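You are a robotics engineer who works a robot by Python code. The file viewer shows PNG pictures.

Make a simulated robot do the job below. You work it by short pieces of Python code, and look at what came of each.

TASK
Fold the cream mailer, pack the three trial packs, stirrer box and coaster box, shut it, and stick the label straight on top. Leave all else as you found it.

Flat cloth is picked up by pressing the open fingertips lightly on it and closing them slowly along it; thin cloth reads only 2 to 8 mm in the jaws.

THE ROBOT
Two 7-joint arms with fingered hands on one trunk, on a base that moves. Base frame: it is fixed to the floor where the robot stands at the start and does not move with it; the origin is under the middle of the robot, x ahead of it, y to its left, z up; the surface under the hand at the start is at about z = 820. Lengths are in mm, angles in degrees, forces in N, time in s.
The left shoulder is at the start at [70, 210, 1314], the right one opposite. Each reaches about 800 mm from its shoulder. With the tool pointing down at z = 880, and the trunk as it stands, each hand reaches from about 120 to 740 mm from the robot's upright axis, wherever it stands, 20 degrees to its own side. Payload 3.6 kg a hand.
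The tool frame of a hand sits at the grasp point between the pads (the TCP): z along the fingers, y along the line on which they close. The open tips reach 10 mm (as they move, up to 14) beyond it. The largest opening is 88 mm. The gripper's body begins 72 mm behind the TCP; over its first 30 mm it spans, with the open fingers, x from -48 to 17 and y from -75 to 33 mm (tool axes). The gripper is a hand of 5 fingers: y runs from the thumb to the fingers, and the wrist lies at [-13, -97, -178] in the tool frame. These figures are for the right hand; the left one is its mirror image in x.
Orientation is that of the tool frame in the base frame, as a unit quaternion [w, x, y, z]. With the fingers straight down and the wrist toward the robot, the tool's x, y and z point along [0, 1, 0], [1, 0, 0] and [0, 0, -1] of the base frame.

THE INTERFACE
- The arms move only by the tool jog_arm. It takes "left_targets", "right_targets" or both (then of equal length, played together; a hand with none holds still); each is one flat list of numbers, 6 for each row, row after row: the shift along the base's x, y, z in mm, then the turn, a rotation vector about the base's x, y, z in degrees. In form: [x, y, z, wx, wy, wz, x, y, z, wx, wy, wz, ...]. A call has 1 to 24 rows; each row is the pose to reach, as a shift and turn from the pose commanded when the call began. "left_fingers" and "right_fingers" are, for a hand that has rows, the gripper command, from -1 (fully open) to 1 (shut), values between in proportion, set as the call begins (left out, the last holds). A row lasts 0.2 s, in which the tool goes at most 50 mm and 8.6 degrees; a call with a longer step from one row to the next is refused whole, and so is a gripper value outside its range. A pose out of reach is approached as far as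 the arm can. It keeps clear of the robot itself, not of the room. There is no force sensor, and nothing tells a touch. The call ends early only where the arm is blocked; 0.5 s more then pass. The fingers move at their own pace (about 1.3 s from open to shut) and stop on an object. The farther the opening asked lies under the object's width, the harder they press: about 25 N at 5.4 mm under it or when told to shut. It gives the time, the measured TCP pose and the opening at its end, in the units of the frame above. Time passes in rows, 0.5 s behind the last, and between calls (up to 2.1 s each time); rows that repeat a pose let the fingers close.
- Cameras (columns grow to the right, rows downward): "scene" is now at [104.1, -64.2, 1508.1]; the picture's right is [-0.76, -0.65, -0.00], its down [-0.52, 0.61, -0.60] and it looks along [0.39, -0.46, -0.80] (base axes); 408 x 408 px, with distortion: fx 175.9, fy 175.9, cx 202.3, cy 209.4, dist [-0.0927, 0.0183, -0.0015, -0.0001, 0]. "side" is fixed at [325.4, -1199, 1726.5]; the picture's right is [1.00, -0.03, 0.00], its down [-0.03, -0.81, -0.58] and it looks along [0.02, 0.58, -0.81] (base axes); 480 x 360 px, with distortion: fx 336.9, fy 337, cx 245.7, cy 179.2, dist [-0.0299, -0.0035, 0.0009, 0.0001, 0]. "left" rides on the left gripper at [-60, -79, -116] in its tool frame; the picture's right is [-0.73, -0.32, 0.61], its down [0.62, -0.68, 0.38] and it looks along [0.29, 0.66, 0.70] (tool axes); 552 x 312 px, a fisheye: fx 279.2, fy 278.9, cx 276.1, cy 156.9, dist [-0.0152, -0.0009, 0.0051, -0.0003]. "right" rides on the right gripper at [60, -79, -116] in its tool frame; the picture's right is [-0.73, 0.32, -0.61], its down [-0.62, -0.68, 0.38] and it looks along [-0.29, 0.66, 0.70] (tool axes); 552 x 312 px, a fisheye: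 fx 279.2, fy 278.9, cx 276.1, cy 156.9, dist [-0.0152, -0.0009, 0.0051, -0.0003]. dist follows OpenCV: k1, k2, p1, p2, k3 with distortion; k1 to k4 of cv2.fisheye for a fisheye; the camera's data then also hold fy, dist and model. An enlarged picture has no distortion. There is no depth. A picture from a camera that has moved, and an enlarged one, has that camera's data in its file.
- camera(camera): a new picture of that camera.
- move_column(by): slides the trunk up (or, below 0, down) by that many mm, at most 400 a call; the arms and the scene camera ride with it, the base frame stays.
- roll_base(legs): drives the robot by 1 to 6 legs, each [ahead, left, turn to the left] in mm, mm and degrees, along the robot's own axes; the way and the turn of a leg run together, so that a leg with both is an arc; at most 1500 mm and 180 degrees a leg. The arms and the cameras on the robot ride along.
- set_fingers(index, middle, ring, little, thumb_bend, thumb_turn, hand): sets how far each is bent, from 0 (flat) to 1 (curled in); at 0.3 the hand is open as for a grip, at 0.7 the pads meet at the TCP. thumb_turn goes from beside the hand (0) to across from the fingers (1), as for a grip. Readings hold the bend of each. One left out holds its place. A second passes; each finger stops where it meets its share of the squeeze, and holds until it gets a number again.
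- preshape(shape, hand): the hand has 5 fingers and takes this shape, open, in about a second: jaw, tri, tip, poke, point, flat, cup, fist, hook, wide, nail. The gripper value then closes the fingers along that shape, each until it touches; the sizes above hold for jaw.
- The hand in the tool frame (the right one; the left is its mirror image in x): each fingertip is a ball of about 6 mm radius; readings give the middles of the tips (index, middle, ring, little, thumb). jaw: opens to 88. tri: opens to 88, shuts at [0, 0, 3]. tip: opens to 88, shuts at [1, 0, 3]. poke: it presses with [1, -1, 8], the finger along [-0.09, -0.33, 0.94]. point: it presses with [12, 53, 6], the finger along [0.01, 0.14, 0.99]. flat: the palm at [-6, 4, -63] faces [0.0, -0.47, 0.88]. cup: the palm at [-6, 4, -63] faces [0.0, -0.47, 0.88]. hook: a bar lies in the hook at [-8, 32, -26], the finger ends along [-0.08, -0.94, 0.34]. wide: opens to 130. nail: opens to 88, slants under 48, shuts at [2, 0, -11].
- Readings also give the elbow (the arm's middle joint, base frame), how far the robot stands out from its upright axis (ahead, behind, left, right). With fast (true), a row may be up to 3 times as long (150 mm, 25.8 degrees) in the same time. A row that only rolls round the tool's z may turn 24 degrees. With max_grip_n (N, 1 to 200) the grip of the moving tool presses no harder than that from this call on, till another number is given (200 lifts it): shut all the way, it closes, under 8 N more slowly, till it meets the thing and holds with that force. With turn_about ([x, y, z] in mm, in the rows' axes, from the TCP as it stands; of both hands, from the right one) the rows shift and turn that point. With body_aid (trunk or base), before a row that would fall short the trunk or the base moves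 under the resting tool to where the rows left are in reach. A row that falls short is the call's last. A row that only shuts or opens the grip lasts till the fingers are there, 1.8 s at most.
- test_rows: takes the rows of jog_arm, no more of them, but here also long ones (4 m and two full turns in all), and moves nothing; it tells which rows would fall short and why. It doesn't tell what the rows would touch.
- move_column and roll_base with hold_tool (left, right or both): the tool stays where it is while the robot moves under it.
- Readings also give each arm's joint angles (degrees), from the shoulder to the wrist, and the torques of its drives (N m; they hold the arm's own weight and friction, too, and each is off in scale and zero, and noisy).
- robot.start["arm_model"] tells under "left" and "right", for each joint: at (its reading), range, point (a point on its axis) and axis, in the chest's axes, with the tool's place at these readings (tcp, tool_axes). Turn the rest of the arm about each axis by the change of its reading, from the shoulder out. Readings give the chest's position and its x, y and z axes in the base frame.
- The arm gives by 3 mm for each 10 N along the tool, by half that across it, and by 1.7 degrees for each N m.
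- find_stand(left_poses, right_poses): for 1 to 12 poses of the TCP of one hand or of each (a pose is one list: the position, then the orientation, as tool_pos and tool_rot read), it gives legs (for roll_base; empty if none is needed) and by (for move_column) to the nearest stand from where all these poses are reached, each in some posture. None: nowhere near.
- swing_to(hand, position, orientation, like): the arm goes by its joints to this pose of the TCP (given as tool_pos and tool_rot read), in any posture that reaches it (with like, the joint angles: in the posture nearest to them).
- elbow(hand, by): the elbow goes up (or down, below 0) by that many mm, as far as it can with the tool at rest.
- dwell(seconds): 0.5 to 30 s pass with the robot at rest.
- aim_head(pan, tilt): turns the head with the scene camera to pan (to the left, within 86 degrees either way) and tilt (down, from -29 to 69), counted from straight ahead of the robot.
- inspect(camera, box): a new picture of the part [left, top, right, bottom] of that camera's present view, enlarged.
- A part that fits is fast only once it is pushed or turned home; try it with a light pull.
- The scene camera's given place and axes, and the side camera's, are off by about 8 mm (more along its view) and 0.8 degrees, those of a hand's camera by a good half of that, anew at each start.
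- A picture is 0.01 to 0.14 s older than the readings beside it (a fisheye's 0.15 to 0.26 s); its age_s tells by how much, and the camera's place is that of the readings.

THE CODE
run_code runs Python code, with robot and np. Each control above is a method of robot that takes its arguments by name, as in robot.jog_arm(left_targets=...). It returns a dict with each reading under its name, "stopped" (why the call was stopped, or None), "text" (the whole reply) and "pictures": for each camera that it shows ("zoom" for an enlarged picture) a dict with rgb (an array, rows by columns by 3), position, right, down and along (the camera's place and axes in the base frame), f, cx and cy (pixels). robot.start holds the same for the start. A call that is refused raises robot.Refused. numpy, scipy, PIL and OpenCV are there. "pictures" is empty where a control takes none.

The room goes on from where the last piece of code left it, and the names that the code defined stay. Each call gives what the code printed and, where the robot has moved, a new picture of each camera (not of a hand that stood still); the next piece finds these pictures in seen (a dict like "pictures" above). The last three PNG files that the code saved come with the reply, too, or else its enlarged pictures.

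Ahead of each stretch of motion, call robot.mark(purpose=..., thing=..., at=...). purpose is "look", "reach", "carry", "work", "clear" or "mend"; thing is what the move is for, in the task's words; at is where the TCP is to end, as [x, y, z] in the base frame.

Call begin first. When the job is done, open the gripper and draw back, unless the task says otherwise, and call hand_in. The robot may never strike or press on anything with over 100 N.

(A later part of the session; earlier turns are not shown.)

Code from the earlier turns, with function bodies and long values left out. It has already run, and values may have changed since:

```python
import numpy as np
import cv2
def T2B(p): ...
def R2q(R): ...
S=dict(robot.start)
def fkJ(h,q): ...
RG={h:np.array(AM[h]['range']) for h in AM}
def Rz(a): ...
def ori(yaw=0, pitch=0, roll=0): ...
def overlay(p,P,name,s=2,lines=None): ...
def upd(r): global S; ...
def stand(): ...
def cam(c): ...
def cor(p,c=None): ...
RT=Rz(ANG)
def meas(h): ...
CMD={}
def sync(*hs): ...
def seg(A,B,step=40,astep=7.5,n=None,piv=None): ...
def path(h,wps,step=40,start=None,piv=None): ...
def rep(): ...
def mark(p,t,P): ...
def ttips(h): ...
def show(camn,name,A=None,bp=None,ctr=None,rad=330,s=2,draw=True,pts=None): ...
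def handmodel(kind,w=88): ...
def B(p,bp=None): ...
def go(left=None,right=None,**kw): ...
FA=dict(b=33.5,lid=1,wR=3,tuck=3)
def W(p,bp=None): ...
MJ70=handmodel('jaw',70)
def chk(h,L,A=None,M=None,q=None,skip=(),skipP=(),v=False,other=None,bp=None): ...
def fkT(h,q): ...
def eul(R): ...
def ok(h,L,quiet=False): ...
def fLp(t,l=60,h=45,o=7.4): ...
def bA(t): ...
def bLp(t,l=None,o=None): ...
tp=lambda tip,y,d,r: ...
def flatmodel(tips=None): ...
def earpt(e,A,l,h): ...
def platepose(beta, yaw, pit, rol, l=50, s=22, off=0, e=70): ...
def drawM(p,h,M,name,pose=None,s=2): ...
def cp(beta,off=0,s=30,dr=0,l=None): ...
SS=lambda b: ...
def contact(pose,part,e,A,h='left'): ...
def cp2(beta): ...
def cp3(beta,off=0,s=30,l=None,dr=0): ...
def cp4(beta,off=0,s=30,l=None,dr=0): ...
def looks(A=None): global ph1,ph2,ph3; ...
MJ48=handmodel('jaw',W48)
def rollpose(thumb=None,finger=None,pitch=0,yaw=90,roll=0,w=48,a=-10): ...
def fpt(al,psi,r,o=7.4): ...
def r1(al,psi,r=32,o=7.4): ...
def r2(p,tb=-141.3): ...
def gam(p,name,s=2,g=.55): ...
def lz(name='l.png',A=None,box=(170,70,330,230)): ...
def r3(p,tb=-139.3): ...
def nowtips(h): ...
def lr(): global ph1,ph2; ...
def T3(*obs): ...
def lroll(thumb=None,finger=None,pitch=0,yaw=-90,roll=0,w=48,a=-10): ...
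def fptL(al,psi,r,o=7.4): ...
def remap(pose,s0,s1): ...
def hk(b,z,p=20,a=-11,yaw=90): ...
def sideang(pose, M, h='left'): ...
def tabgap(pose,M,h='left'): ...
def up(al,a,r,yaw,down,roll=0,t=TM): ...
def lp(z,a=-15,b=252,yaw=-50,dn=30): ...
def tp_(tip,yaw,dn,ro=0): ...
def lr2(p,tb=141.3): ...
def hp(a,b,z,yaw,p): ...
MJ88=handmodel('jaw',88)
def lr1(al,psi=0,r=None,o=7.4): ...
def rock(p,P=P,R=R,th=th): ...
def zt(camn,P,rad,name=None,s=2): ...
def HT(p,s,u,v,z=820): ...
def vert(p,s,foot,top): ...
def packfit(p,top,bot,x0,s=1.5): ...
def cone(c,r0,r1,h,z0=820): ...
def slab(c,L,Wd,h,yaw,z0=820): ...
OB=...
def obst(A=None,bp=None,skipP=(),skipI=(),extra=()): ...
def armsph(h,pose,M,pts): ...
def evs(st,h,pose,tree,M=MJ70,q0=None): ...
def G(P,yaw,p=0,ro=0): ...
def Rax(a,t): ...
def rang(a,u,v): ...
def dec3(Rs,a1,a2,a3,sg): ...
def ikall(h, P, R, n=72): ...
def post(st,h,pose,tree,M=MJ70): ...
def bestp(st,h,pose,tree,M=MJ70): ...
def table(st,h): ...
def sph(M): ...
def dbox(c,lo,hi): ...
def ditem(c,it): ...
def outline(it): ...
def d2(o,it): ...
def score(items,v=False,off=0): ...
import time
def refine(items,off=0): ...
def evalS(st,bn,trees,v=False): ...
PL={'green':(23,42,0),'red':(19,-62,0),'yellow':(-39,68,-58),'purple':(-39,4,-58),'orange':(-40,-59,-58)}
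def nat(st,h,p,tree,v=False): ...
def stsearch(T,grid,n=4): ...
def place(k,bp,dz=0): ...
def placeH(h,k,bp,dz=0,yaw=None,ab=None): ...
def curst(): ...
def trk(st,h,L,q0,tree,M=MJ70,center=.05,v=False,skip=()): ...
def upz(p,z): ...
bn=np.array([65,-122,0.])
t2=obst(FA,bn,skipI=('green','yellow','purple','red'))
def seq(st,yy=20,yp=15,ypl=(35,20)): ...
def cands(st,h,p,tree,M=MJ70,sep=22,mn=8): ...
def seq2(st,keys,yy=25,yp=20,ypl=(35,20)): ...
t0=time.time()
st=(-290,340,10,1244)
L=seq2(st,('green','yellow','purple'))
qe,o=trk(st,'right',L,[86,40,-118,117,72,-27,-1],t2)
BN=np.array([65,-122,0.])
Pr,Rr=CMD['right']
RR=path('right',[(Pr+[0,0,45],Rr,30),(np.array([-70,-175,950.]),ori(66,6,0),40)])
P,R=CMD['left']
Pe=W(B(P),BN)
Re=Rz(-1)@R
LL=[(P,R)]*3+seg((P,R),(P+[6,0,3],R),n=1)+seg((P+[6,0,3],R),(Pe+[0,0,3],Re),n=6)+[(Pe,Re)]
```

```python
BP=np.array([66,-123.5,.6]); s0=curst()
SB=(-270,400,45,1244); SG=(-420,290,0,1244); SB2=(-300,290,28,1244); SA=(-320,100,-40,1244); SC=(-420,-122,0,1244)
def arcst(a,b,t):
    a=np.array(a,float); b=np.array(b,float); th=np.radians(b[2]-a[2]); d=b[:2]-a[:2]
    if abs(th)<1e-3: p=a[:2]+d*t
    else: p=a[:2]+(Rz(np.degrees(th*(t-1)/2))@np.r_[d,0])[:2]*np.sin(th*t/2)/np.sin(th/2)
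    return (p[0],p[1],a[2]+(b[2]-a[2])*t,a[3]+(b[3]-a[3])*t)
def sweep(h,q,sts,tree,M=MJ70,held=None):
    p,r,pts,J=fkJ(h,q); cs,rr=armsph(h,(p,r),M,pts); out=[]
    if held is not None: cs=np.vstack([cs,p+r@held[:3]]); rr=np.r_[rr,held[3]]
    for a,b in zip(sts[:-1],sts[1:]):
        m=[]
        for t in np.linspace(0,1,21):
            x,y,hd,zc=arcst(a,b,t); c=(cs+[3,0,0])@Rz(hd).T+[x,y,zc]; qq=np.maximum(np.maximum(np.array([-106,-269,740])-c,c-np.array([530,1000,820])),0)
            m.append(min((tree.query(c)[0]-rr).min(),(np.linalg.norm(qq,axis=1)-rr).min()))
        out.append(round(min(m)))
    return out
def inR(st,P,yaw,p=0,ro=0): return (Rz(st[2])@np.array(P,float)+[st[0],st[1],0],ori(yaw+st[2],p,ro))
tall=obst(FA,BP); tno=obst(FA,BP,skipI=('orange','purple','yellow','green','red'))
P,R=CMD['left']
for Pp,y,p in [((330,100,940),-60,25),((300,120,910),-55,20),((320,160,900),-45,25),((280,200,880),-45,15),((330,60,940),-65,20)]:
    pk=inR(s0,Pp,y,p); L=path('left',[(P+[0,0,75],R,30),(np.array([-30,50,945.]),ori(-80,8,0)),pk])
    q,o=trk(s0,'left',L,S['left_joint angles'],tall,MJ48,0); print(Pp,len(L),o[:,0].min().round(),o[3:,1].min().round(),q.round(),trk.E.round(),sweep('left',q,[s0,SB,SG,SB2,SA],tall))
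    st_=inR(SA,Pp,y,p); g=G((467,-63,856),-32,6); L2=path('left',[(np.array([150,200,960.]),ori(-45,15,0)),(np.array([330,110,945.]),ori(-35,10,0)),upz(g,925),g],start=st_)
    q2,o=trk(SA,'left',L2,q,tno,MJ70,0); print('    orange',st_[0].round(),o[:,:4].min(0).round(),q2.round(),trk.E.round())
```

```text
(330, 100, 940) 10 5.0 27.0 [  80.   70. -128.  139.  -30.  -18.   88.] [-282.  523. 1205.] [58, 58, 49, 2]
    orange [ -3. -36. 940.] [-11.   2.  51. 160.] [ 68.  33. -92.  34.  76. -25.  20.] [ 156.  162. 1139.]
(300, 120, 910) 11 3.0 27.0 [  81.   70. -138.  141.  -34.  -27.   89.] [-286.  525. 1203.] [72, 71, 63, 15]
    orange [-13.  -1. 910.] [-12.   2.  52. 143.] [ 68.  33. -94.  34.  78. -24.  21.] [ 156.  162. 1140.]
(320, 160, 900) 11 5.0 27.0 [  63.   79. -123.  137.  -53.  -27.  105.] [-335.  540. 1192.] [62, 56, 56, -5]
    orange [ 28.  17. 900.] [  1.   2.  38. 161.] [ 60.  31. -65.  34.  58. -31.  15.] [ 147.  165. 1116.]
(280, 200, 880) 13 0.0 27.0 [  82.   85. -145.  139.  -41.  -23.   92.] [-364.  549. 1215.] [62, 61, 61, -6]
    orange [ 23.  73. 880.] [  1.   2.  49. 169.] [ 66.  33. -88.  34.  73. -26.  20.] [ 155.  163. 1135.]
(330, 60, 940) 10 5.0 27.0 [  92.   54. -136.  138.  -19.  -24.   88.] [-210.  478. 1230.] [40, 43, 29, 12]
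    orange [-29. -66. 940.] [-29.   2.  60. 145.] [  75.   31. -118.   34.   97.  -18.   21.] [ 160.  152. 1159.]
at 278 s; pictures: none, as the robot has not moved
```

```python
for Pp,y,p in [((370,130,970),-55,35),((350,110,965),-60,35),((380,100,970),-60,30),((360,150,975),-50,45)]:
    pk=inR(s0,Pp,y,p); L=path('left',[(P+[0,0,75],R,30),(np.array([-20,55,950.]),ori(-80,12,0)),pk])
    q,o=trk(s0,'left',L,S['left_joint angles'],tall,MJ48,0); print(Pp,len(L),o[:,0].min().round(),o[3:,1].min().round(),q.round(),trk.E.round(),sweep('left',q,[s0,SB,SG,SB2,SA],tall))
    st_=inR(SA,Pp,y,p); g=G((467,-63,856),-32,6); L2=path('left',[(np.array([130,170,965.]),ori(-60,22,0)),(np.array([300,140,945.]),ori(-40,12,0)),upz(g,925),g],start=st_)
    q2,o=trk(SA,'left',L2,q,tno,MJ70,0); print('    orange',st_[0].round(),o[:,:4].min(0).round(),q2.round(),trk.E.round())
# right: postures for the red box, carried through to placing from SG
t3=obst(FA,BP,skipI=('red',)); gr=G((313,725,832.5),82,2)
for Pp,y,p in [((260,-370,980),10,15),((300,-330,980),15,20),((230,-400,970),0,15)]:
    tv=inR(SB,Pp,y,p); L=[tv]+path('right',[(np.array([290,480,975.]),ori(72,8,0)),upz(gr,940),gr],start=tv); print(Pp,tv[0].round(),inR(s0,Pp,y,p)[0].round())
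    for q in cands(SB,'right',tv,t3,sep=30)[:10]:
        qe,o=trk(SB,'right',L,q,t3,MJ70,0)
        if o[:,0].min()>8 and q[5]<0: print('   ',q.round(),o[:,:4].min(0).round(),qe.round(),sweep('right',q,[s0,SB,SG],tall))
```

```text
(370, 130, 970) 11 5.0 29.0 [ 30.  79. -70. 134. -51.  -5. 105.] [-352.  540. 1173.] [59, 53, 48, -8]
    orange [ 47. -38. 970.] [-246.    2.   65.  195.] [-66. 147.  18.  58.  27.  -4. 125.] [ 166.  179. 1325.]
(350, 110, 965) 10 5.0 29.0 [ 30.  77. -72. 135. -44.  -3.  96.] [-347.  536. 1164.] [64, 62, 55, 3]
    orange [ 19. -41. 965.] [-244.    2.   54.  185.] [-66. 147.  16.  57.  12.  -3. 142.] [ 166.  179. 1325.]
(380, 100, 970) 10 5.0 29.0 [  73.   71. -111.  133.  -22.   -9.   84.] [-288.  524. 1198.] [36, 34, 28, -8]
    orange [ 35. -68. 970.] [  2.   2.  29. 194.] [ 56.  29. -51.  34.  49. -34.  10.] [ 140.  162. 1104.]
(360, 150, 975) 12 5.0 29.0 [-31.  61.  -8. 133. -41.   9.  83.] [-458.  514. 1099.] [81, 73, 70, -4]
    orange [ 52. -16. 975.] [-152.    2.   -6.  181.] [  50.   17.    1.   34. -164.   42.  170.] [ 115.  128. 1077.]
(260, -370, 980) [175. 322. 980.] [-241. -342.  980.]
(300, -330, 980) [175. 379. 980.] [-199. -303.  980.]
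(230, -400, 970) [175. 280. 970.] [-271. -371.  970.]
at 278 s; pictures: none, as the robot has not moved
```

```python
PL.update(orange=(-38,4,-80),yellow=(-38,-62,30),purple=(-38,70,45))
to=obst(FA,BP,skipI=('orange',)); MJ62=handmodel('jaw',62); MJ55=handmodel('jaw',55)
def orangetrip(st,tv,gy=-30,py=-80,v=False,via=(125,175,950,-75)):
    g=G((467,-63,856),gy,6); t0_=remap(tv,st,s0)
    L0=path('left',[(P+[0,0,75],R,30),t0_]); q,o0=trk(s0,'left',L0,S['left_joint angles'],tall,MJ48,0)
    sw=sweep('left',q,[s0,st],tall)
    L1=path('left',[(np.array([360,70,940.]),ori(gy-3,7,0)),upz(g,915),g],start=tv); q1,o1=trk(st,'left',L1,q,to,MJ62,0)
    pl=placeH('left','orange',BP,0,py); pl=(pl[0],ori(py+BP[2],6,0))
    L2=path('left',[upz(g,900),(np.array([340,110,935.]),ori(gy-12,6,0)),(np.array([230,180,945.]),ori((gy+via[3])/2-5,6,0)),(np.array(via[:3],float),ori(via[3],6,0)),(np.array([35,70,950.]),ori(py,6,0)),upz(pl,948),pl],start=g); q2,o2=trk(st,'left',L2,q1,to,MJ55,0,v)
    print(st,t0_[0].round(),'out',o0[3:,:3].min(0).round(),'sweep',sw,'in',o1[:,:4].min(0).round(),'back',o2[:,:4].min(0).round(),q2.round(),trk.E.round())
    return L0,L1,L2
for st in[(-320,100,-40,1244),(-300,140,-42,1244),(-290,70,-28,1244),(-330,150,-52,1244)]:
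    for py in(-65,-85): orangetrip(st,(np.array([270,160,960.]),ori(-45,8,0)),py=py)
```

```text
(-320, 100, -40, 1244) [-64. 448. 960.] out [-192.   23.  110.] sweep [15] in [  0.   5.  63. 280.] back [-116.    8.   47.  122.] [  81.   32. -129.  123.    7.  -61.  104.] [ 167.  156. 1185.]
(-320, 100, -40, 1244) [-64. 448. 960.] out [-192.   23.  110.] sweep [15] in [  0.   5.  63. 280.] back [-55.   8.  43. 153.] [  81.   39. -126.  120.    7.  -40.   83.] [ 173.  192. 1187.]
(-300, 140, -42, 1244) [-68. 420. 960.] out [-97.  22. 109.] sweep [37] in [  0.   5.  66. 281.] back [-126.    8.   34.  106.] [  80.   26. -126.  119.   11.  -64.  105.] [ 179.  149. 1179.]
(-300, 140, -42, 1244) [-68. 420. 960.] out [-97.  22. 109.] sweep [37] in [  0.   5.  66. 281.] back [-76.   8.  34. 140.] [  81.   32. -126.  117.    9.  -44.   87.] [ 189.  179. 1186.]
(-290, 70, -28, 1244) [-27. 364. 960.] out [-121.   23.  109.] sweep [70] in [  1.   5.  61. 256.] back [-114.    8.   52.   90.] [  77.   22. -125.  122.    8.  -62.   97.] [ 166.  176. 1163.]
(-290, 70, -28, 1244) [-27. 364. 960.] out [-121.   23.  109.] sweep [70] in [  1.   5.  61. 256.] back [-56.   8.  40. 125.] [  76.   29. -121.  119.   12.  -42.   73.] [ 169.  213. 1161.]
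(-330, 150, -52, 1244) [-114.  504.  960.] out [-132.   22.  111.] sweep [-6] in [  0.   5.  30. 293.] back [-152.    8.   43.  140.] [  84.   38. -131.  123.    8.  -62.  110.] [ 173.  135. 1199.]
(-330, 150, -52, 1244) [-114.  504.  960.] out [-132.   22.  111.] sweep [-6] in [  0.   5.  30. 293.] back [-67.   8.  43. 169.] [  85.   45. -131.  120.    4.  -41.   92.] [ 182.  170. 1203.]
at 278 s; pictures: none, as the robot has not moved
```

```python
def orangetrip(st,sp,X,gy=-30,py=-65,gp=6,v=False):
    g=G((467,-63,856),gy,gp); x0=inR(s0,*X); tv=inR(st,*X)
    L0=path('left',[(P+[0,0,75],R,30),x0]); q,o0=trk(s0,'left',L0,S['left_joint angles'],tall,MJ48,0)
    sw=sweep('left',q,[s0,st],tall)
    L1=path('left',[upz(g,915),g],start=tv); q1,o1=trk(st,'left',L1,q,to,MJ62,0)
    X2=(X[0],X[1],gp); L2=path('left',[upz(g,900),inR(st,*X2)],start=g); q2,o2=trk(st,'left',L2,q1,to,MJ55,0); sw2=sweep('left',q2,[st,sp],to,MJ55,np.array([0,0,15,35.]))
    pl=placeH('left','orange',BP,0,py); pl=(pl[0],ori(py+BP[2],gp,0))
    L3=path('left',[(np.array([40,70,950.]),ori(py+10,gp,0)),upz(pl,948),pl],start=inR(sp,*X2)); q3,o3=trk(sp,'left',L3,q2,to,MJ55,0,v)
    print(st,x0[0].round(),tv[0].round(),inR(sp,*X2)[0].round(),'out',o0[3:,:3].min(0).round(),sw,'in',o1[:,:3].min(0).round(),q1.round(),'back',o2[:,:3].min(0).round(),sw2,'place',o3[:,:4].min(0).round(),q3.round(),trk.E.round())
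    return L0,L1,L2,L3
for st in[(-285,70,-26,1244),(-290,100,-32,1244),(-270,60,-20,1244)]:
    for X in[((540,270,950),-15,8),((570,230,950),-15,8)]:
        orangetrip(st,(-450,70,-8,1244),X)
```

```text
(-285, 70, -26, 1244) [ 58. 289. 950.] [319.  76. 950.] [122. 262. 950.] out [-57.  22.  99.] [25] in [ 0.  5. 57.] [  78.   13. -132.   30.  106.  -17.   24.] back [ 0.  8. 78.] [25] place [  3.  20.  77. 224.] [  88.    1. -131.   81.   34.  -18.   77.] [ -49.  211. 1212.]
(-285, 70, -26, 1244) [ 87. 249. 950.] [328.  27. 950.] [146. 218. 950.] out [-46.  21.  95.] [4] in [ 0.  5. 57.] [  78.   13. -132.   30.  106.  -17.   24.] back [ 0.  8. 75.] [8] place [  6.  20.  77. 223.] [  88.    1. -131.   81.   33.  -18.   78.] [ -49.  210. 1214.]
(-290, 100, -32, 1244) [ 58. 289. 950.] [311.  43. 950.] [122. 262. 950.] out [-57.  22.  99.] [11] in [ 0.  5. 69.] [  80.   18. -137.   35.  101.  -15.   36.] back [ 1.  8. 80.] [15] place [  3.  20.  77. 224.] [  88.    1. -131.   81.   34.  -18.   77.] [ -49.  210. 1213.]
(-290, 100, -32, 1244) [ 87. 249. 950.] [315.  -7. 950.] [146. 218. 950.] out [-46.  21.  95.] [-5] in [ 0.  5. 69.] [  80.   18. -137.   35.  101.  -15.   36.] back [ 0.  8. 66.] [0] place [  6.  20.  77. 223.] [  88.    1. -131.   81.   33.  -18.   78.] [ -49.  209. 1214.]
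(-270, 60, -20, 1244) [ 58. 289. 950.] [330. 129. 950.] [122. 262. 950.] out [-57.  22.  99.] [59] in [ 0.  5. 46.] [  76.    5. -128.   25.  108.  -19.   17.] back [ 0.  8. 73.] [24] place [  3.  20.  77. 223.] [  88.    1. -131.   81.   33.  -18.   78.] [ -49.  209. 1214.]
(-270, 60, -20, 1244) [ 87. 249. 950.] [344.  81. 950.] [146. 218. 950.] out [-46.  21.  95.] [30] in [ 0.  5. 46.] [  76.    5. -128.   25.  108.  -19.   17.] back [ 0.  8. 73.] [30] place [  5.  20.  77. 222.] [  88.    0. -132.   81.   32.  -18.   80.] [ -50.  208. 1216.]
at 278 s; pictures: none, as the robot has not moved
```

```python
def ik(h,P,R,q0,it=60,center=0.15):
    q=np.array(q0,float); lo,hi=RG[h].T; mid=(lo+hi)/2; hw=(hi-lo)/2
    for k in range(it):
        p,r,pts,J=fkJ(h,q); e=np.r_[P-p,cv2.Rodrigues(R@r.T)[0].ravel()*200]; n=np.linalg.norm(e)
        if n>80: e*=80/n
        act=np.ones(7)
        for _ in range(3):
            Ja=J*act; Ji=Ja.T@np.linalg.inv(Ja@Ja.T+0.05*np.eye(6)); dq=Ji@e
            if center and k<it-8: dq=dq+act*((np.eye(7)-Ji@Ja)@(-center*60*((q-mid)/hw)**5))
            bad=(act>0)&(((q<=lo+2)&(dq<0))|((q>=hi-2)&(dq>0)))
            if not bad.any(): break
            act[bad]=0
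        q=np.clip(q+dq*min(1,15/max(1e-9,np.abs(dq).max())),lo+1.9,hi-1.9)
        if n<0.2 and np.abs(dq).max()<0.1: break
    p,r,pts,J=fkJ(h,q)
    return q,np.linalg.norm(np.r_[P-p,cv2.Rodrigues(R@r.T)[0].ravel()*200]),float(np.min(hw-np.abs(q-mid))),pts
for st in[(-275,65,-22,1244),(-270,80,-26,1244)]:
    for X in[((530,290,950),-25,8),((520,310,950),-35,8),((550,290,950),-35,8)]:
        Ls=orangetrip(st,(-460,60,-6,1244),X)
pw=zt('side',(500,-63,850),130,'a.png',2)
```

```text
(-275, 65, -22, 1244) [ 49. 310. 950.] [325. 135. 950.] [ 97. 293. 950.] out [-24.  22. 102.] [43] in [-30.   5.  11.] [  70.   -1. -145.    4.  -29.   24.  170.] back [-141.    8.   25.] [2] place [-160.   20.  -35.  139.] [ 63. -21. -90.   4. -57.  50. 120.] [-136.  101. 1121.]
(-275, 65, -22, 1244) [ 39. 330. 950.] [323. 158. 950.] [ 90. 314. 950.] out [  2.  22. 102.] [38] in [-23.   5.  11.] [  70.   -1. -145.    4.  -29.   24.  170.] back [-129.    8.   25.] [-25] place [-159.   20.  -35.  139.] [ 63. -21. -90.   4. -57.  50. 120.] [-136.  101. 1121.]
(-275, 65, -22, 1244) [ 69. 309. 950.] [344. 128. 950.] [117. 291. 950.] out [ 2. 23. 99.] [50] in [-22.   5.  11.] [  70.   -1. -145.    4.  -29.   24.  170.] back [-115.    8.   25.] [5] place [-157.   20.  -35.  139.] [ 63. -21. -90.   4. -57.  50. 120.] [-136.  101. 1121.]
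(-270, 80, -26, 1244) [ 49. 310. 950.] [333. 108. 950.] [ 97. 293. 950.] out [-24.  22. 102.] [44] in [-32.   5.  19.] [  70.    2. -145.    4.  -27.   26.  170.] back [-141.    8.   20.] [2] place [-160.   20.  -35.  139.] [ 63. -21. -90.   4. -57.  50. 120.] [-136.  101. 1121.]
(-270, 80, -26, 1244) [ 39. 330. 950.] [333. 131. 950.] [ 90. 314. 950.] out [  2.  22. 102.] [39] in [-31.   5.  19.] [  70.    2. -145.    4.  -27.   26.  170.] back [-129.    8.   22.] [-25] place [-159.   20.  -35.  139.] [ 63. -21. -90.   4. -57.  50. 120.] [-136.  101. 1121.]
(-270, 80, -26, 1244) [ 69. 309. 950.] [351. 100. 950.] [117. 291. 950.] out [ 2. 23. 99.] [51] in [-31.   5.  19.] [  70.    2. -145.    4.  -27.   26.  170.] back [-115.    8.   20.] [5] place [-157.   20.  -35.  139.] [ 63. -21. -90.   4. -57.  50. 120.] [-136.  101. 1121.]
at 278 s; pictures: a.png
```

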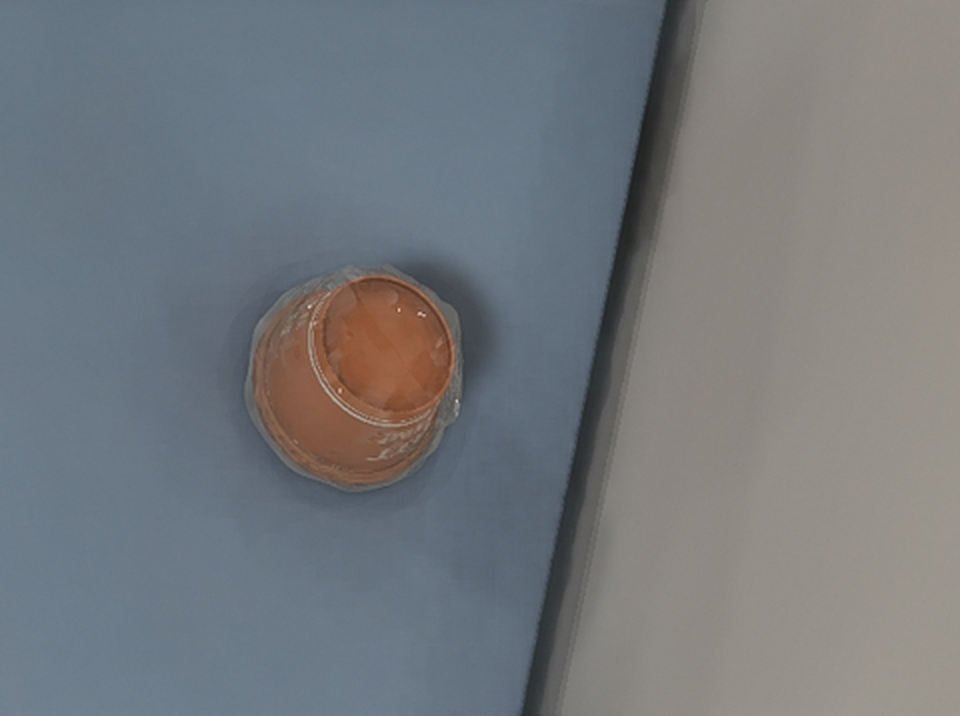

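```python
print('table back edge',HT(pw,2,588,360).round(),HT(pw,2,665,5).round(),'wall foot shade',HT(pw,2,606,360,800).round())
for st in[(-258,75,-27,1244),(-265,90,-32,1244)]:
    for X in[((520,310,950),-33,8),((545,300,950),-33,8),((520,330,950),-30,8)]:
        Ls=orangetrip(st,(-470,50,-6,1244),X)
```

```text
table back edge [532. -26. 820.] [533.  90. 820.] wall foot shade [542. -17. 800.]
(-258, 75, -27, 1244) [ 39. 330. 950.] [346. 115. 950.] [ 80. 304. 950.] out [  2.  22. 102.] [42] in [-37.   5.  76.] [  81.   14. -145.   35.  -28.   11.  170.] back [-35.   8.  78.] [24] place [-26.  20.  76. 203.] [  94.   -7. -145.   74.  -47.   -3.  170.] [ -81.  170. 1241.]
(-258, 75, -27, 1244) [ 64. 319. 950.] [364.  95. 950.] [103. 291. 950.] out [  2.  23. 103.] [48] in [-37.   5.  76.] [  81.   14. -145.   35.  -28.   11.  170.] back [-35.   8.  78.] [24] place [-26.  20.  76. 203.] [  94.   -7. -145.   74.  -47.   -3.  170.] [ -81.  170. 1241.]
(-258, 75, -27, 1244) [ 40. 350. 950.] [355. 133. 950.] [ 82. 324. 950.] out [  2.  23. 104.] [28] in [-37.   5.  76.] [  81.   14. -145.   35.  -28.   11.  170.] back [-35.   8.  78.] [24] place [-26.  20.  76. 203.] [  94.   -7. -145.   74.  -47.   -3.  170.] [ -81.  170. 1241.]
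(-265, 90, -32, 1244) [ 39. 330. 950.] [340.  77. 950.] [ 80. 304. 950.] out [  2.  22. 102.] [46] in [-40.   5.  73.] [  82.   20. -145.   39.  -28.    9.  170.] back [-38.   8.  76.] [24] place [-26.  20.  76. 203.] [  94.   -7. -145.   74.  -47.   -3.  170.] [ -81.  170. 1241.]
(-265, 90, -32, 1244) [ 64. 319. 950.] [356.  56. 950.] [103. 291. 950.] out [  2.  23. 103.] [51] in [-40.   5.  73.] [  82.   20. -145.   39.  -28.    9.  170.] back [-38.   8.  76.] [24] place [-26.  20.  76. 203.] [  94.   -7. -145.   74.  -47.   -3.  170.] [ -81.  170. 1241.]
(-265, 90, -32, 1244) [ 40. 350. 950.] [351.  94. 950.] [ 82. 324. 950.] out [  2.  23. 104.] [33] in [-40.   5.  73.] [  82.   20. -145.   39.  -28.    9.  170.] back [-38.   8.  76.] [24] place [-26.  20.  76. 203.] [  94.   -7. -145.   74.  -47.   -3.  170.] [ -81.  170. 1241.]
at 278 s; pictures: none, as the robot has not moved
```

```python
def jlin(st,h,q0,q1,tree,M=MJ70,n=21,v=True):
    x,y,hd,zc=st; Rb=Rz(hd); c=np.array([x,y,zc])+Rb@[3,0,0]; D=[];Ps=[]
    for t in np.linspace(0,1,n):
        p,r,pts,J=fkJ(h,np.array(q0)*(1-t)+np.array(q1)*t); pose=(Rb@p+c,Rb@r); cs,rr=armsph(h,pose,M,pts@Rb.T+c)
        qq=np.maximum(np.maximum(np.array([-106,-269,740])-cs,cs-np.array([530,1000,820])),0)
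        D.append(min((tree.query(cs)[0]-rr).min(),(np.linalg.norm(qq,axis=1)-rr).min())); Ps.append(pose[0])
    Ps=np.array(Ps); dev=np.linalg.norm(Ps-np.linspace(Ps[0],Ps[-1],n),axis=1).max()
    if v: print('   jlin clear',np.round(D[::2]).astype(int).tolist(),'dev',round(dev),'mid',Ps[n//2].round(),'dq',np.abs(np.array(q1)-q0).max().round())
    return min(D),dev
SA=(-262,80,-29,1244); SP=(-470,50,-6,1244); X=((545,300,950),-33,8); gp=6
g=G((467,-63,856),-30,gp); x0=inR(s0,*X); X2=(X[0],X[1],gp)
LA=path('left',[(P+[0,0,50],R,25),(P+[-15,15,100],ori(-86,5,0),30)]); qa,o=trk(s0,'left',LA,S['left_joint angles'],tall,MJ48,0,True); print(ok('left',LA))
for q in cands(s0,'left',x0,tall,sep=20)[:14]:
    if q[5]>0: continue
    q1,o1=trk(SA,'left',path('left',[upz(g,915),g],start=inR(SA,*X)),q,to,MJ62,0)
    q2,o2=trk(SA,'left',path('left',[upz(g,900),inR(SA,*X2)],start=g),q1,to,MJ55,0)
    pl=placeH('left','orange',BP,0,-65); pl=(pl[0],ori(-65,gp,0))
    q3,o3=trk(SP,'left',path('left',[(np.array([40,70,950.]),ori(-55,gp,0)),upz(pl,948),pl],start=inR(SP,*X2)),q2,to,MJ55,0)
    print(q.round(),sweep('left',q,[s0,SA],tall),o1[:,:3].min(0).round(),o2[:,:3].min(0).round(),sweep('left',q2,[SA,SP],to,MJ55,np.array([0,0,15,35.])),o3[:,:4].min(0).round(),q3.round()); jlin(s0,'left',qa,q,tall,MJ62)
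```

```text
mg [5, 5, 6, 8] 
  hand [17, 17, 25, 48] 
  arm [57, 65, 88, 113] 
  body 244.0 dq 7.0 q [ 105.   16. -139.   84.   -4.   24.   96.] E [-115.  305. 1304.]
True
[ 74.  70. -94.  99.  85. -27.  -6.] [49] [42.  5. 77.] [44.  8. 78.] [24] [ 34.  21.  77. 224.] [ 67.  11. -99.  78.  53. -32.  24.]
   jlin clear [52, 59, 38, 17, -1, 19, 52, 96, 94, 94, 79] dev 95 mid [123. 117. 980.] dq 101.0
[ 53.  69. -68.  99.  81. -35.  -7.] [32] [35.  5. 44.] [37.  8. 40.] [24] [ 28.  21.  77. 203.] [ 55.  11. -81.  78.  49. -42.  11.]
   jlin clear [52, 55, 45, 23, 3, 1, 29, 78, 89, 96, 79] dev 116 mid [121.  87. 979.] dq 103.0
[ 37.  65. -46.  99.  76. -43. -10.] [2] [30.  5. 20.] [31.  8.  9.] [3] [ 20.  21.  77. 179.] [ 46.   8. -69.  78.  44. -48.   2.]
   jlin clear [52, 49, 52, 29, 5, -6, 10, 64, 87, 94, 79] dev 141 mid [122.  61. 985.] dq 106.0
[  94.   68. -119.   99.   91.  -20.   -5.] [49] [27.  5. 85.] [23.  8. 98.] [24] [ 21.  21.  77. 232.] [  77.    8. -114.   78.   53.  -23.   38.]
   jlin clear [52, 55, 33, 13, 13, 37, 74, 107, 99, 91, 79] dev 84 mid [124. 145. 984.] dq 101.0
[ 24.  56. -25.  99.  70. -54. -14.] [-10] [24.  5. 24.] [24.  8. -5.] [-8] [ 13.  21.  76. 151.] [ 39.   5. -58.  78.  39. -54.  -6.]
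   jlin clear [52, 49, 60, 35, 8, -4, -5, 40, 94, 93, 79] dev 180 mid [ 126.   25. 1003.] dq 114.0
[ 18.  38.  -3.  99.  58. -71. -24.] [42] [11.  5. 12.] [ 8.  8. 15.] [24] [  3.  21.  73. 109.] [ 31.  -2. -44.  78.  32. -60. -17.]
   jlin clear [52, 58, 71, 47, 16, -5, 2, 12, 70, 101, 79] dev 249 mid [ 134.  -32. 1056.] dq 136.0
[ 105.  -12.  135.   99.  -58.  -72. -133.] [49] [ 4.  5. 13.] [ 4.  8. 17.] [24] [-127.   21.  -28.  159.] [  67.  -21.  145.    4. -113.  -52.  -66.]
   jlin clear [52, 102, 242, 341, 351, 355, 353, 349, 236, 11, 79] dev 909 mid [-139.  293. 1834.] dq 274.0
[ -57.  137.    9.   99.  -99.  -13. -150.] [49] [-150.    5.  128.] [-135.    8.  132.] [24] [-221.   21.  105.  236.] [ -64.  145.   40.  121. -162.   11.  -93.]
   jlin clear [52, 12, 30, 9, -8, -8, 2, 36, 21, -6, 80] dev 345 mid [ 22. 444. 851.] dq 246.0
at 278 s; pictures: scene, side
```

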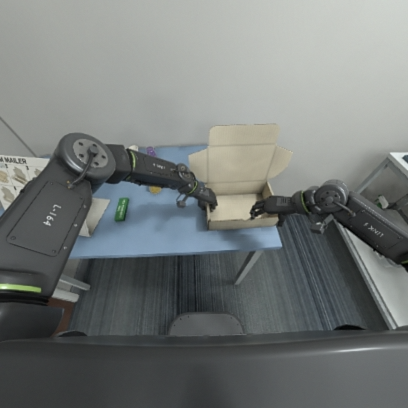

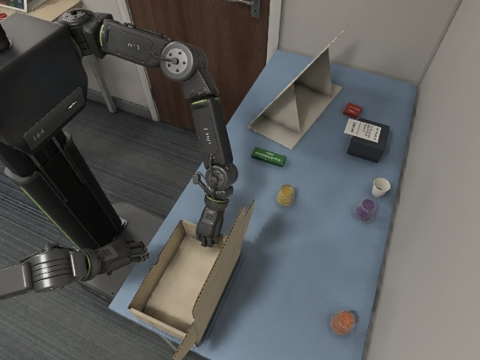

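```python
qL=np.array([74,70,-94,99,85,-27,-6.])
for Pv,y,p in [((-10,90,955),-80,10),((0,150,955),-72,10),((-20,120,950),-70,15)]:
    LA=path('left',[(P+[0,0,45],R,23),(P+[-3,3,72],R,30),(np.array(Pv,float),ori(y,p,0),42)]); qa,o=trk(s0,'left',LA,S['left_joint angles'],tall,MJ48,0,True); jlin(s0,'left',qa,qL,tall,MJ62)
```

```text
mg [5, 5, 5, 6, 6, 7] 
  hand [17, 17, 24, 27, 45, 69] 
  arm [57, 63, 79, 115, 155, 197] 
  body 244.0 dq 12.0 q [ 108.   35. -140.  104.   -6.   14.   90.] E [-150.  397. 1303.]
   jlin clear [67, 77, 74, 57, 57, 70, 91, 109, 104, 97, 81] dev 81 mid [ 88. 159. 977.] dq 96.0
  mg [5, 5, 5, 5, 4, 4, 3] 
  hand [17, 17, 24, 25, 50, 83, 118] 
  arm [57, 63, 79, 113, 154, 196, 180] 
  body 244.0 dq 10.0 q [ 110.   43. -144.  106.   -6.   13.   90.] E [-177.  437. 1304.]
   jlin clear [114, 99, 87, 84, 89, 100, 116, 108, 106, 93, 81] dev 71 mid [ 87. 197. 973.] dq 96.0
  mg [5, 5, 5, 6, 7, 8, 10] 
  hand [17, 17, 24, 24, 40, 64, 91] 
  arm [57, 63, 79, 115, 157, 200, 205] 
  body 244.0 dq 12.0 q [ 104.   46. -137.  111.   -6.    5.   88.] E [-182.  448. 1278.]
   jlin clear [89, 98, 94, 91, 96, 106, 114, 107, 108, 95, 81] dev 58 mid [ 73. 197. 964.] dq 94.0
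at 278 s; pictures: none, as the robot has not moved
```

```python
LA=[(P,R)]*2+path('left',[(P+[0,0,45],R,23),(P+[-3,3,72],R,30),(np.array([-20,120,950.]),ori(-70,15,0),42)])
mark('clear','cream mailer',LA[-1][0])
go(left=LA,left_fingers=-0.45)
def swing(h,pose,like):
    t=S['t']; r=upd(robot.swing_to(hand=h,position=[float(x) for x in T2B(pose[0])],orientation=[float(x) for x in R2q(RT@pose[1])],like=[float(x) for x in like]))
    CMD[h]=(np.array(pose[0],float),pose[1]); print('swing took',round(S['t']-t,1)); rep(); return r
print(S['left_tool_rot'],R2q(RT@meas('left')[1]))
cl,dev=jlin(s0,'left',S['left_joint angles'],qL,tall,MJ62)
if cl>60:
    mark('reach','orange trial pack',x0[0]); r=swing('left',x0,qL); print(r['text'][:300])
pb=show('scene','b.png',rad=260); pc=show('side','c.png',rad=300)
```

```text
left [-23.4 119.  951.5] err [-3.4 -1.   1.5] 0.1 w 63.0 q [ 103.   48. -136.  113.  -24.    4.  104.] elb [-188.  451. 1273.]
right [ -69.7 -171.4  950.9] err [0.3 3.6 0.9] 0.3 w 75.9 q [ 23.  63. -35. 118. -94.  56. 147.] elb [-351. -442. 1114.]
[0.131, 0.99, -0.045, -0.005] [np.float64(0.13104515283406715), np.float64(0.9903412313414235), np.float64(-0.04501551051551926), np.float64(-0.0050017233906132505)]
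   jlin clear [91, 101, 97, 93, 97, 108, 116, 109, 108, 94, 81] dev 63 mid [ 76. 200. 969.] dq 110.0
swing took 3.0
left [ 63.1 319.3 950.3] err [-1.   0.   0.3] 0.3 w 63.0 q [ 71.  71. -90.  99.  85. -28.  -6.] elb [-280.  521. 1201.]
right [ -69.8 -170.8  951. ] err [0.2 4.2 1. ] 0.3 w 75.9 q [ 24.  63. -36. 118. -94.  56. 147.] elb [-350. -444. 1113.]
t: 285.2
left_tool_pos: [374.7, -486.1, 950.3]
left_tool_rot: [0.068, 0.963, 0.261, 0.016]
left_width: 63.0
left_shape: jaw
left_bend: [0.41, 0.41, 0.41, 0.44, 0.42, 0.99]
left_fingertips: [[-5.2, 38.2, 3.6], [7.9, 37.9, 2.6], [23.0, 37.6, 0.0], [35.6, 36.5, -11.3], [-0.1, -38.8, 1.9]]
left_joint an
at 285 s; pictures: scene, left, side, b.png, c.png
```

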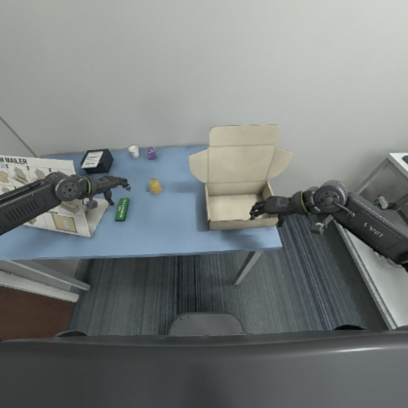

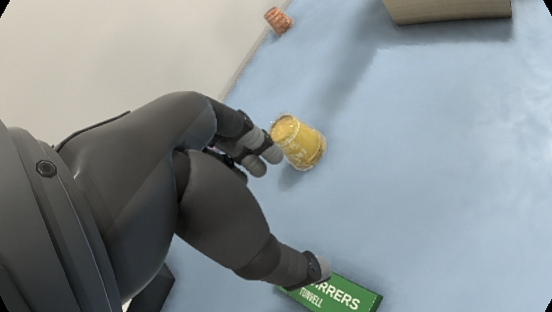

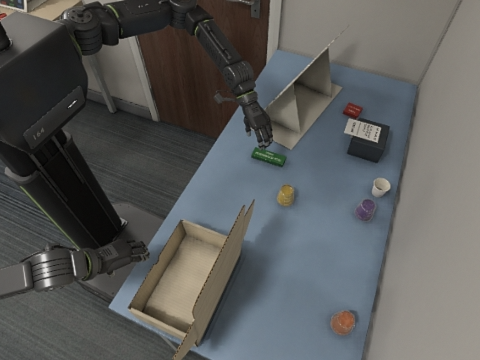

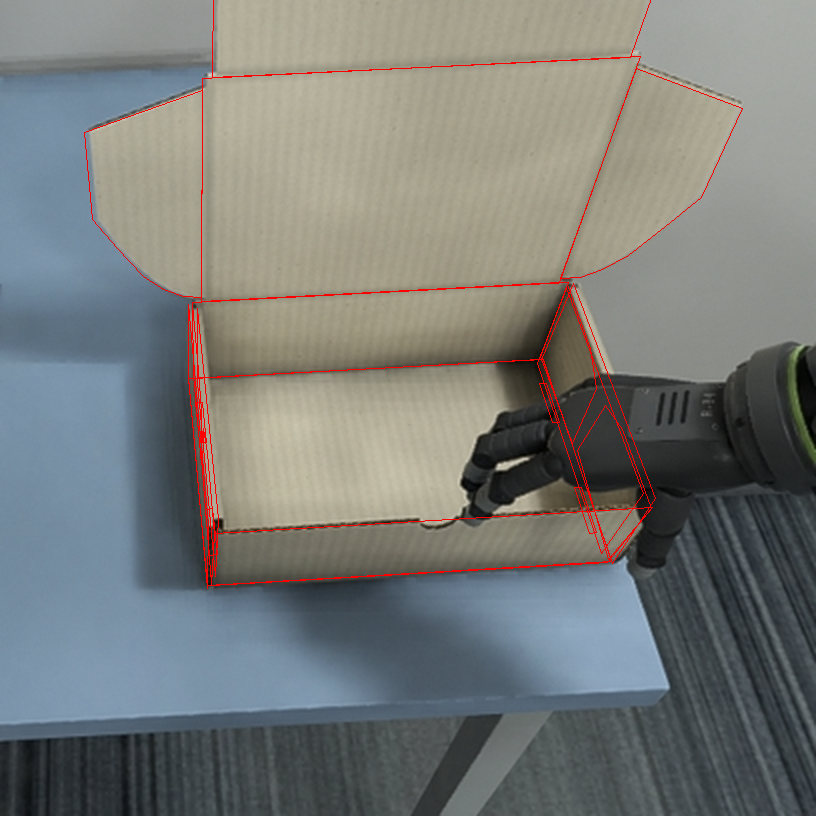

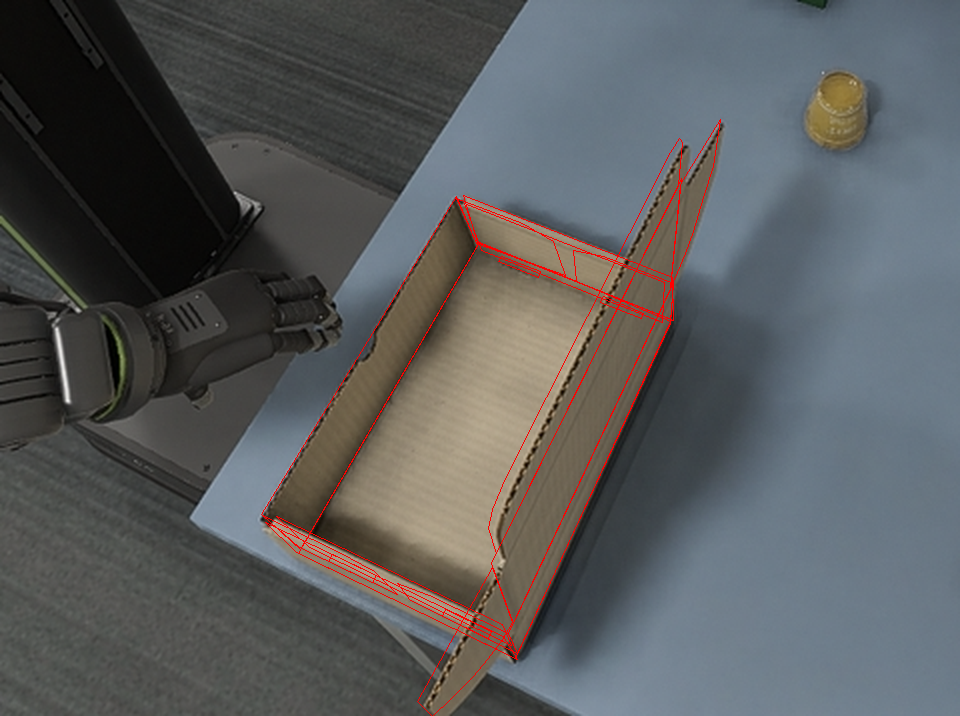

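```python
pz=zt('side',W((0,110,850)),100,'a.png',2)
for h in('left','right'): print(h,sweep(h,np.array(S[h+'_joint angles']),[s0,SA,SP],tall,MJ88))
pz2=zt('scene',W((0,-120,850)),100,'b.png',2)
pl_=cor(cam('left')); overlay(pl_,T2B(np.vstack([OB['yellow'][::4],OB['orange'][::4],OB['green'][::5]])),'c.png',2)
```

```text
left [47, 51]
right [47, 47]
at 285 s; pictures: a.png, b.png, c.png
```

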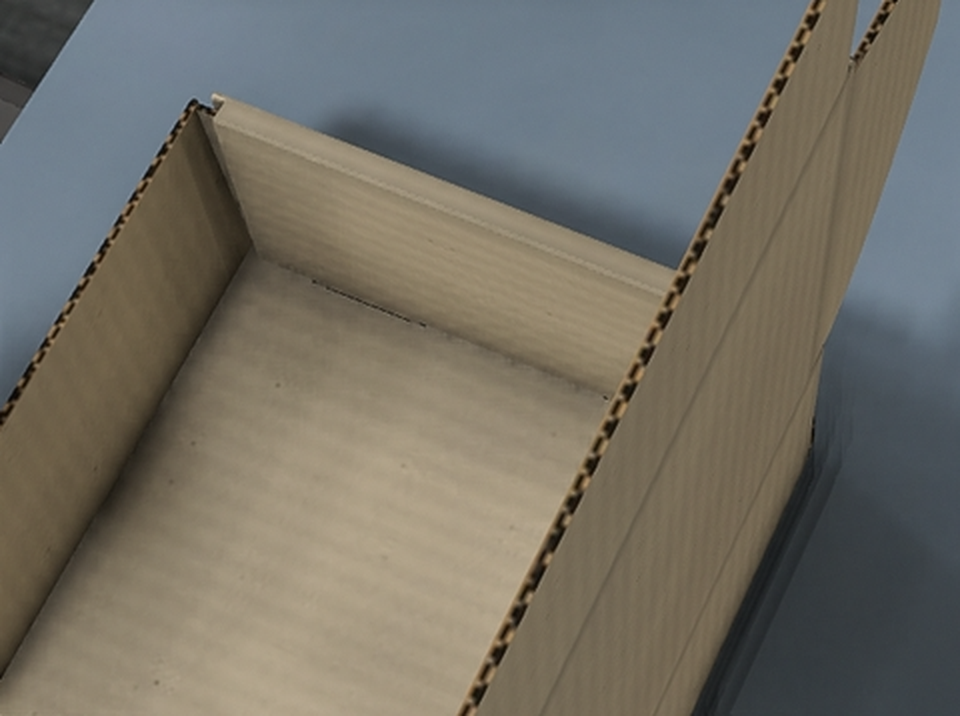

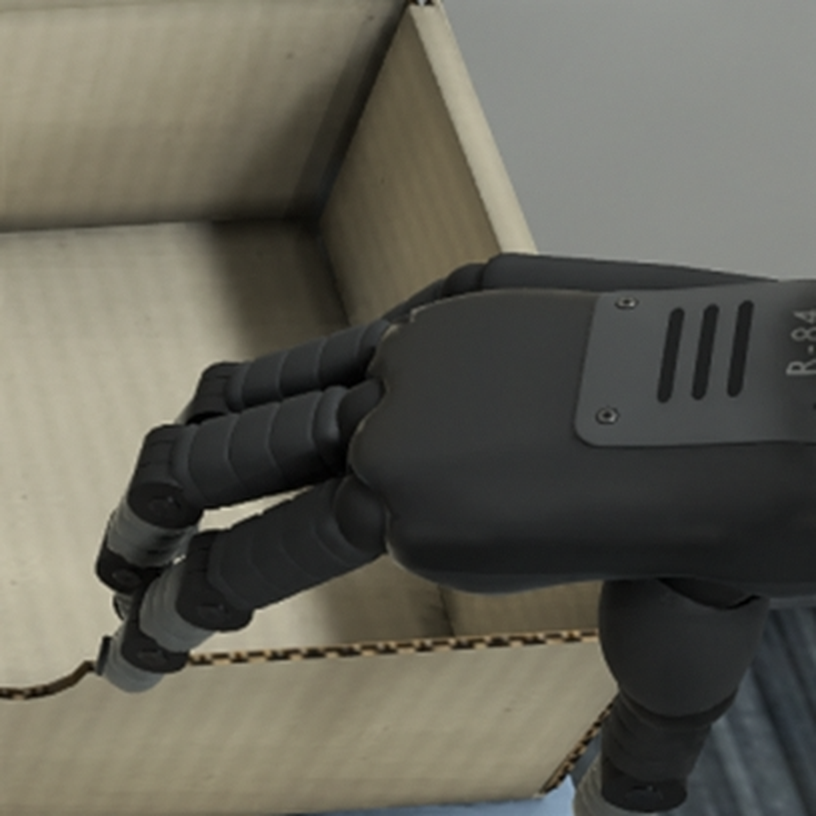

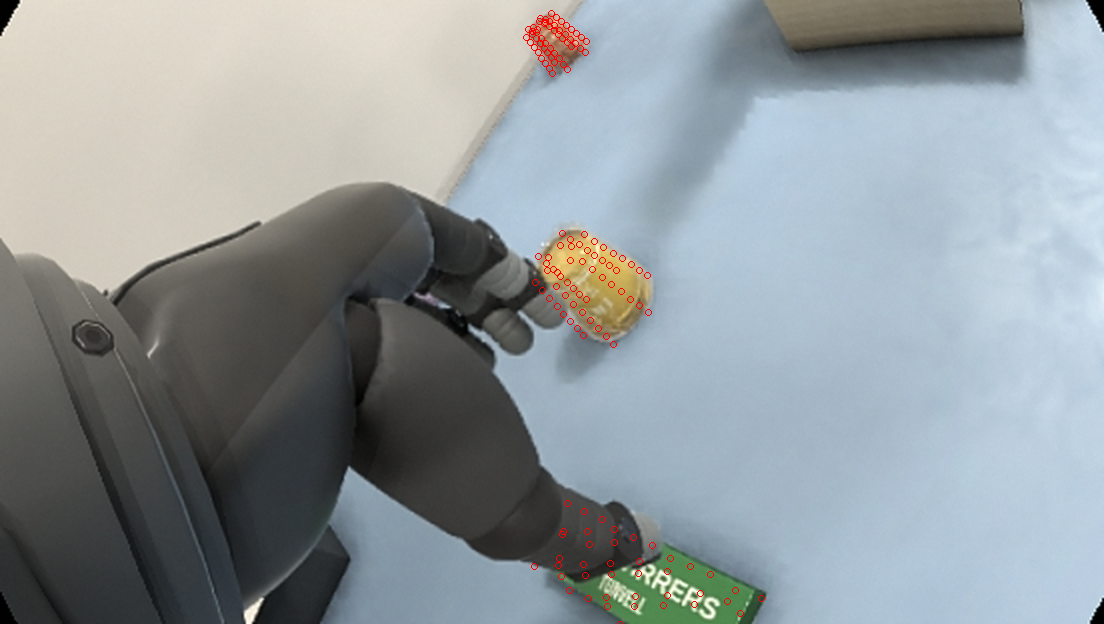

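```python
def roll(*sts):
    a=stand(); legs=[]
    for s in sts:
        d=Rz(-a[2])@np.array([s[0]-a[0],s[1]-a[1],0]); th=s[2]-a[2]; k=1 if abs(th)<1e-3 else np.radians(th)/2/np.sin(np.radians(th)/2); d=Rz(-th/2)@d*k
        legs.append([float(d[0]),float(d[1]),float(th)]); a=s
    t=S['t']; r=upd(robot.roll_base(legs=legs)); sync(); print('stand',np.round(curst(),1),'took',round(S['t']-t,1)); rep(); return r
mark('reach','orange trial pack',g[0])
roll(SA)
pl_=cor(cam('left')); overlay(pl_,T2B(OB['orange'][::4]),'c.png',2)
zo2=zt('scene',(467,-63,850),70,'a.png',1.5); overlay(zo2,T2B(OB['orange'][::4]),'a.png',1.5)
```

```text
stand [-261.9   80.6  -28.8 1245.5] took 2.5
left [360.2  83.  950.2] err [0. 0. 0.] 0.0 w 63.0 q [ 71.  71. -90.  99.  85. -28.  -6.] elb [ 143.  420. 1204.]
right [  17.5 -293.   951.5] err [0. 0. 0.] 0.0 w 75.9 q [ 24.  63. -36. 118. -94.  56. 147.] elb [-356. -410. 1115.]
at 288 s; pictures: scene, right, left, side, c.png, a.png
```

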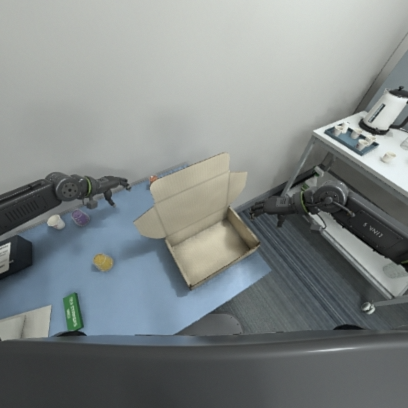

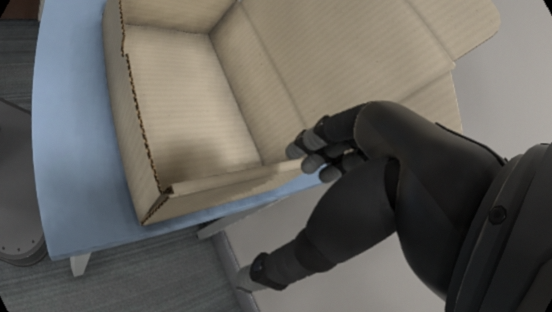

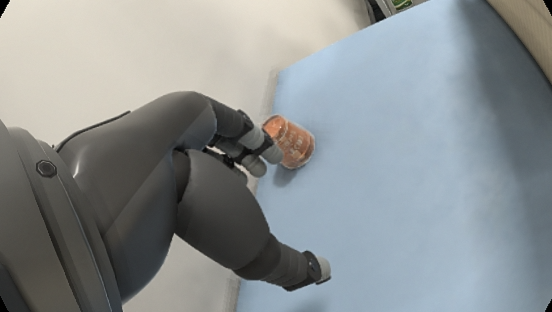

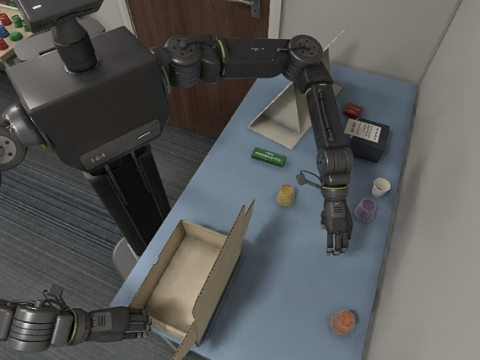

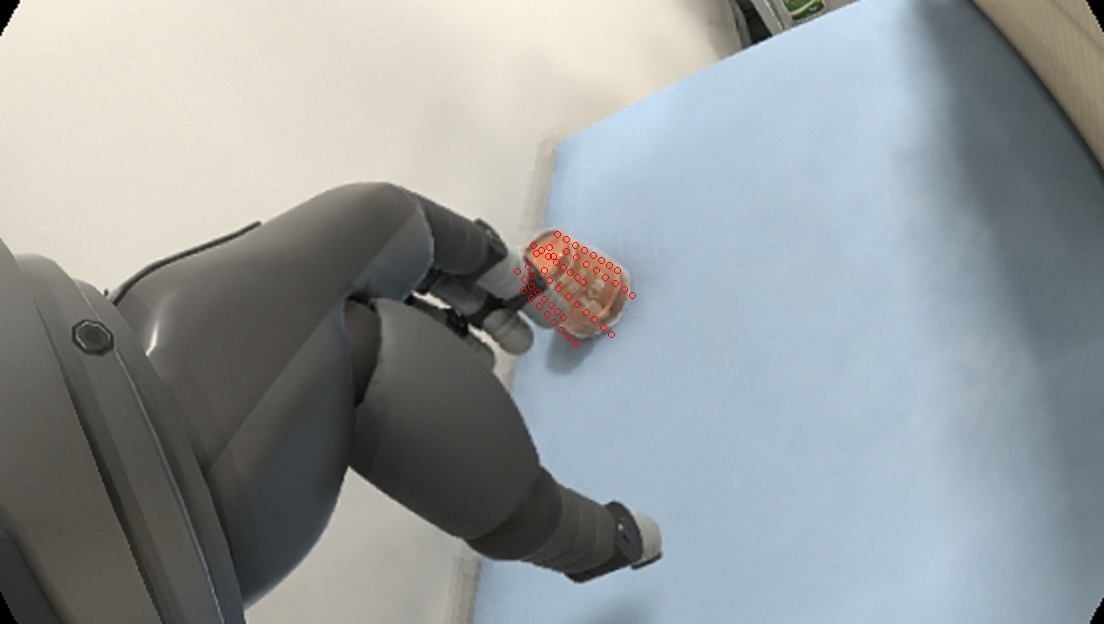

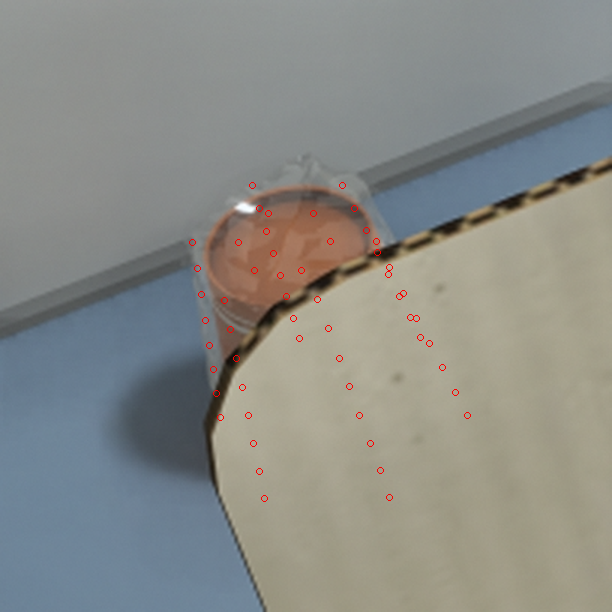

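```python
st=curst(); Rg=ori(-33,6,0); g=(np.array([466.5,-63.5,856.])+Rg@[-2,0,0],Rg)
L=path('left',[(np.array([445,-40,918.]),Rg,42),(g[0]+[-2,1,42],Rg,25)])
trk(st,'left',L+[g],S['left_joint angles'],to,MJ62,0,True)
go(left=L)
pl_=cor(cam('left')); overlay(pl_,T2B(OB['orange'][::3]),'c.png',2)
zo2=zt('side',(467,-63,880),110,'a.png',1.5); overlay(zo2,T2B(ttips('left')),'a.png',1.5); print(ttips('left').round())
```

```text
mg [50, 48, 44, 40, 42, 44, 47] 
  hand [87, 70, 48, 27, 18, 8, 6] 
  arm [76, 94, 120, 112, 107, 98, 76] 
  body 264.0 dq 19.0 q [ 66.  27. -88.  49.  53. -31.  37.] E [ 187.  205. 1130.]
left [464.  -64.7 898.4] err [ 0.6 -0.5  0.4] 0.2 w 63.0 q [ 68.  32. -84.  59.  51. -38.  39.] elb [ 195.  231. 1147.]
right [  17.7 -295.3  951.5] err [ 0.2 -2.2  0. ] 0.1 w 75.9 q [ 23.  63. -36. 118. -94.  56. 147.] elb [-355. -410. 1115.]
[[493. -90. 899.]
 [500. -79. 900.]
 [508. -66. 902.]
 [513. -54. 913.]
 [432. -44. 893.]]
at 290 s; pictures: scene, left, side, c.png, a.png
```

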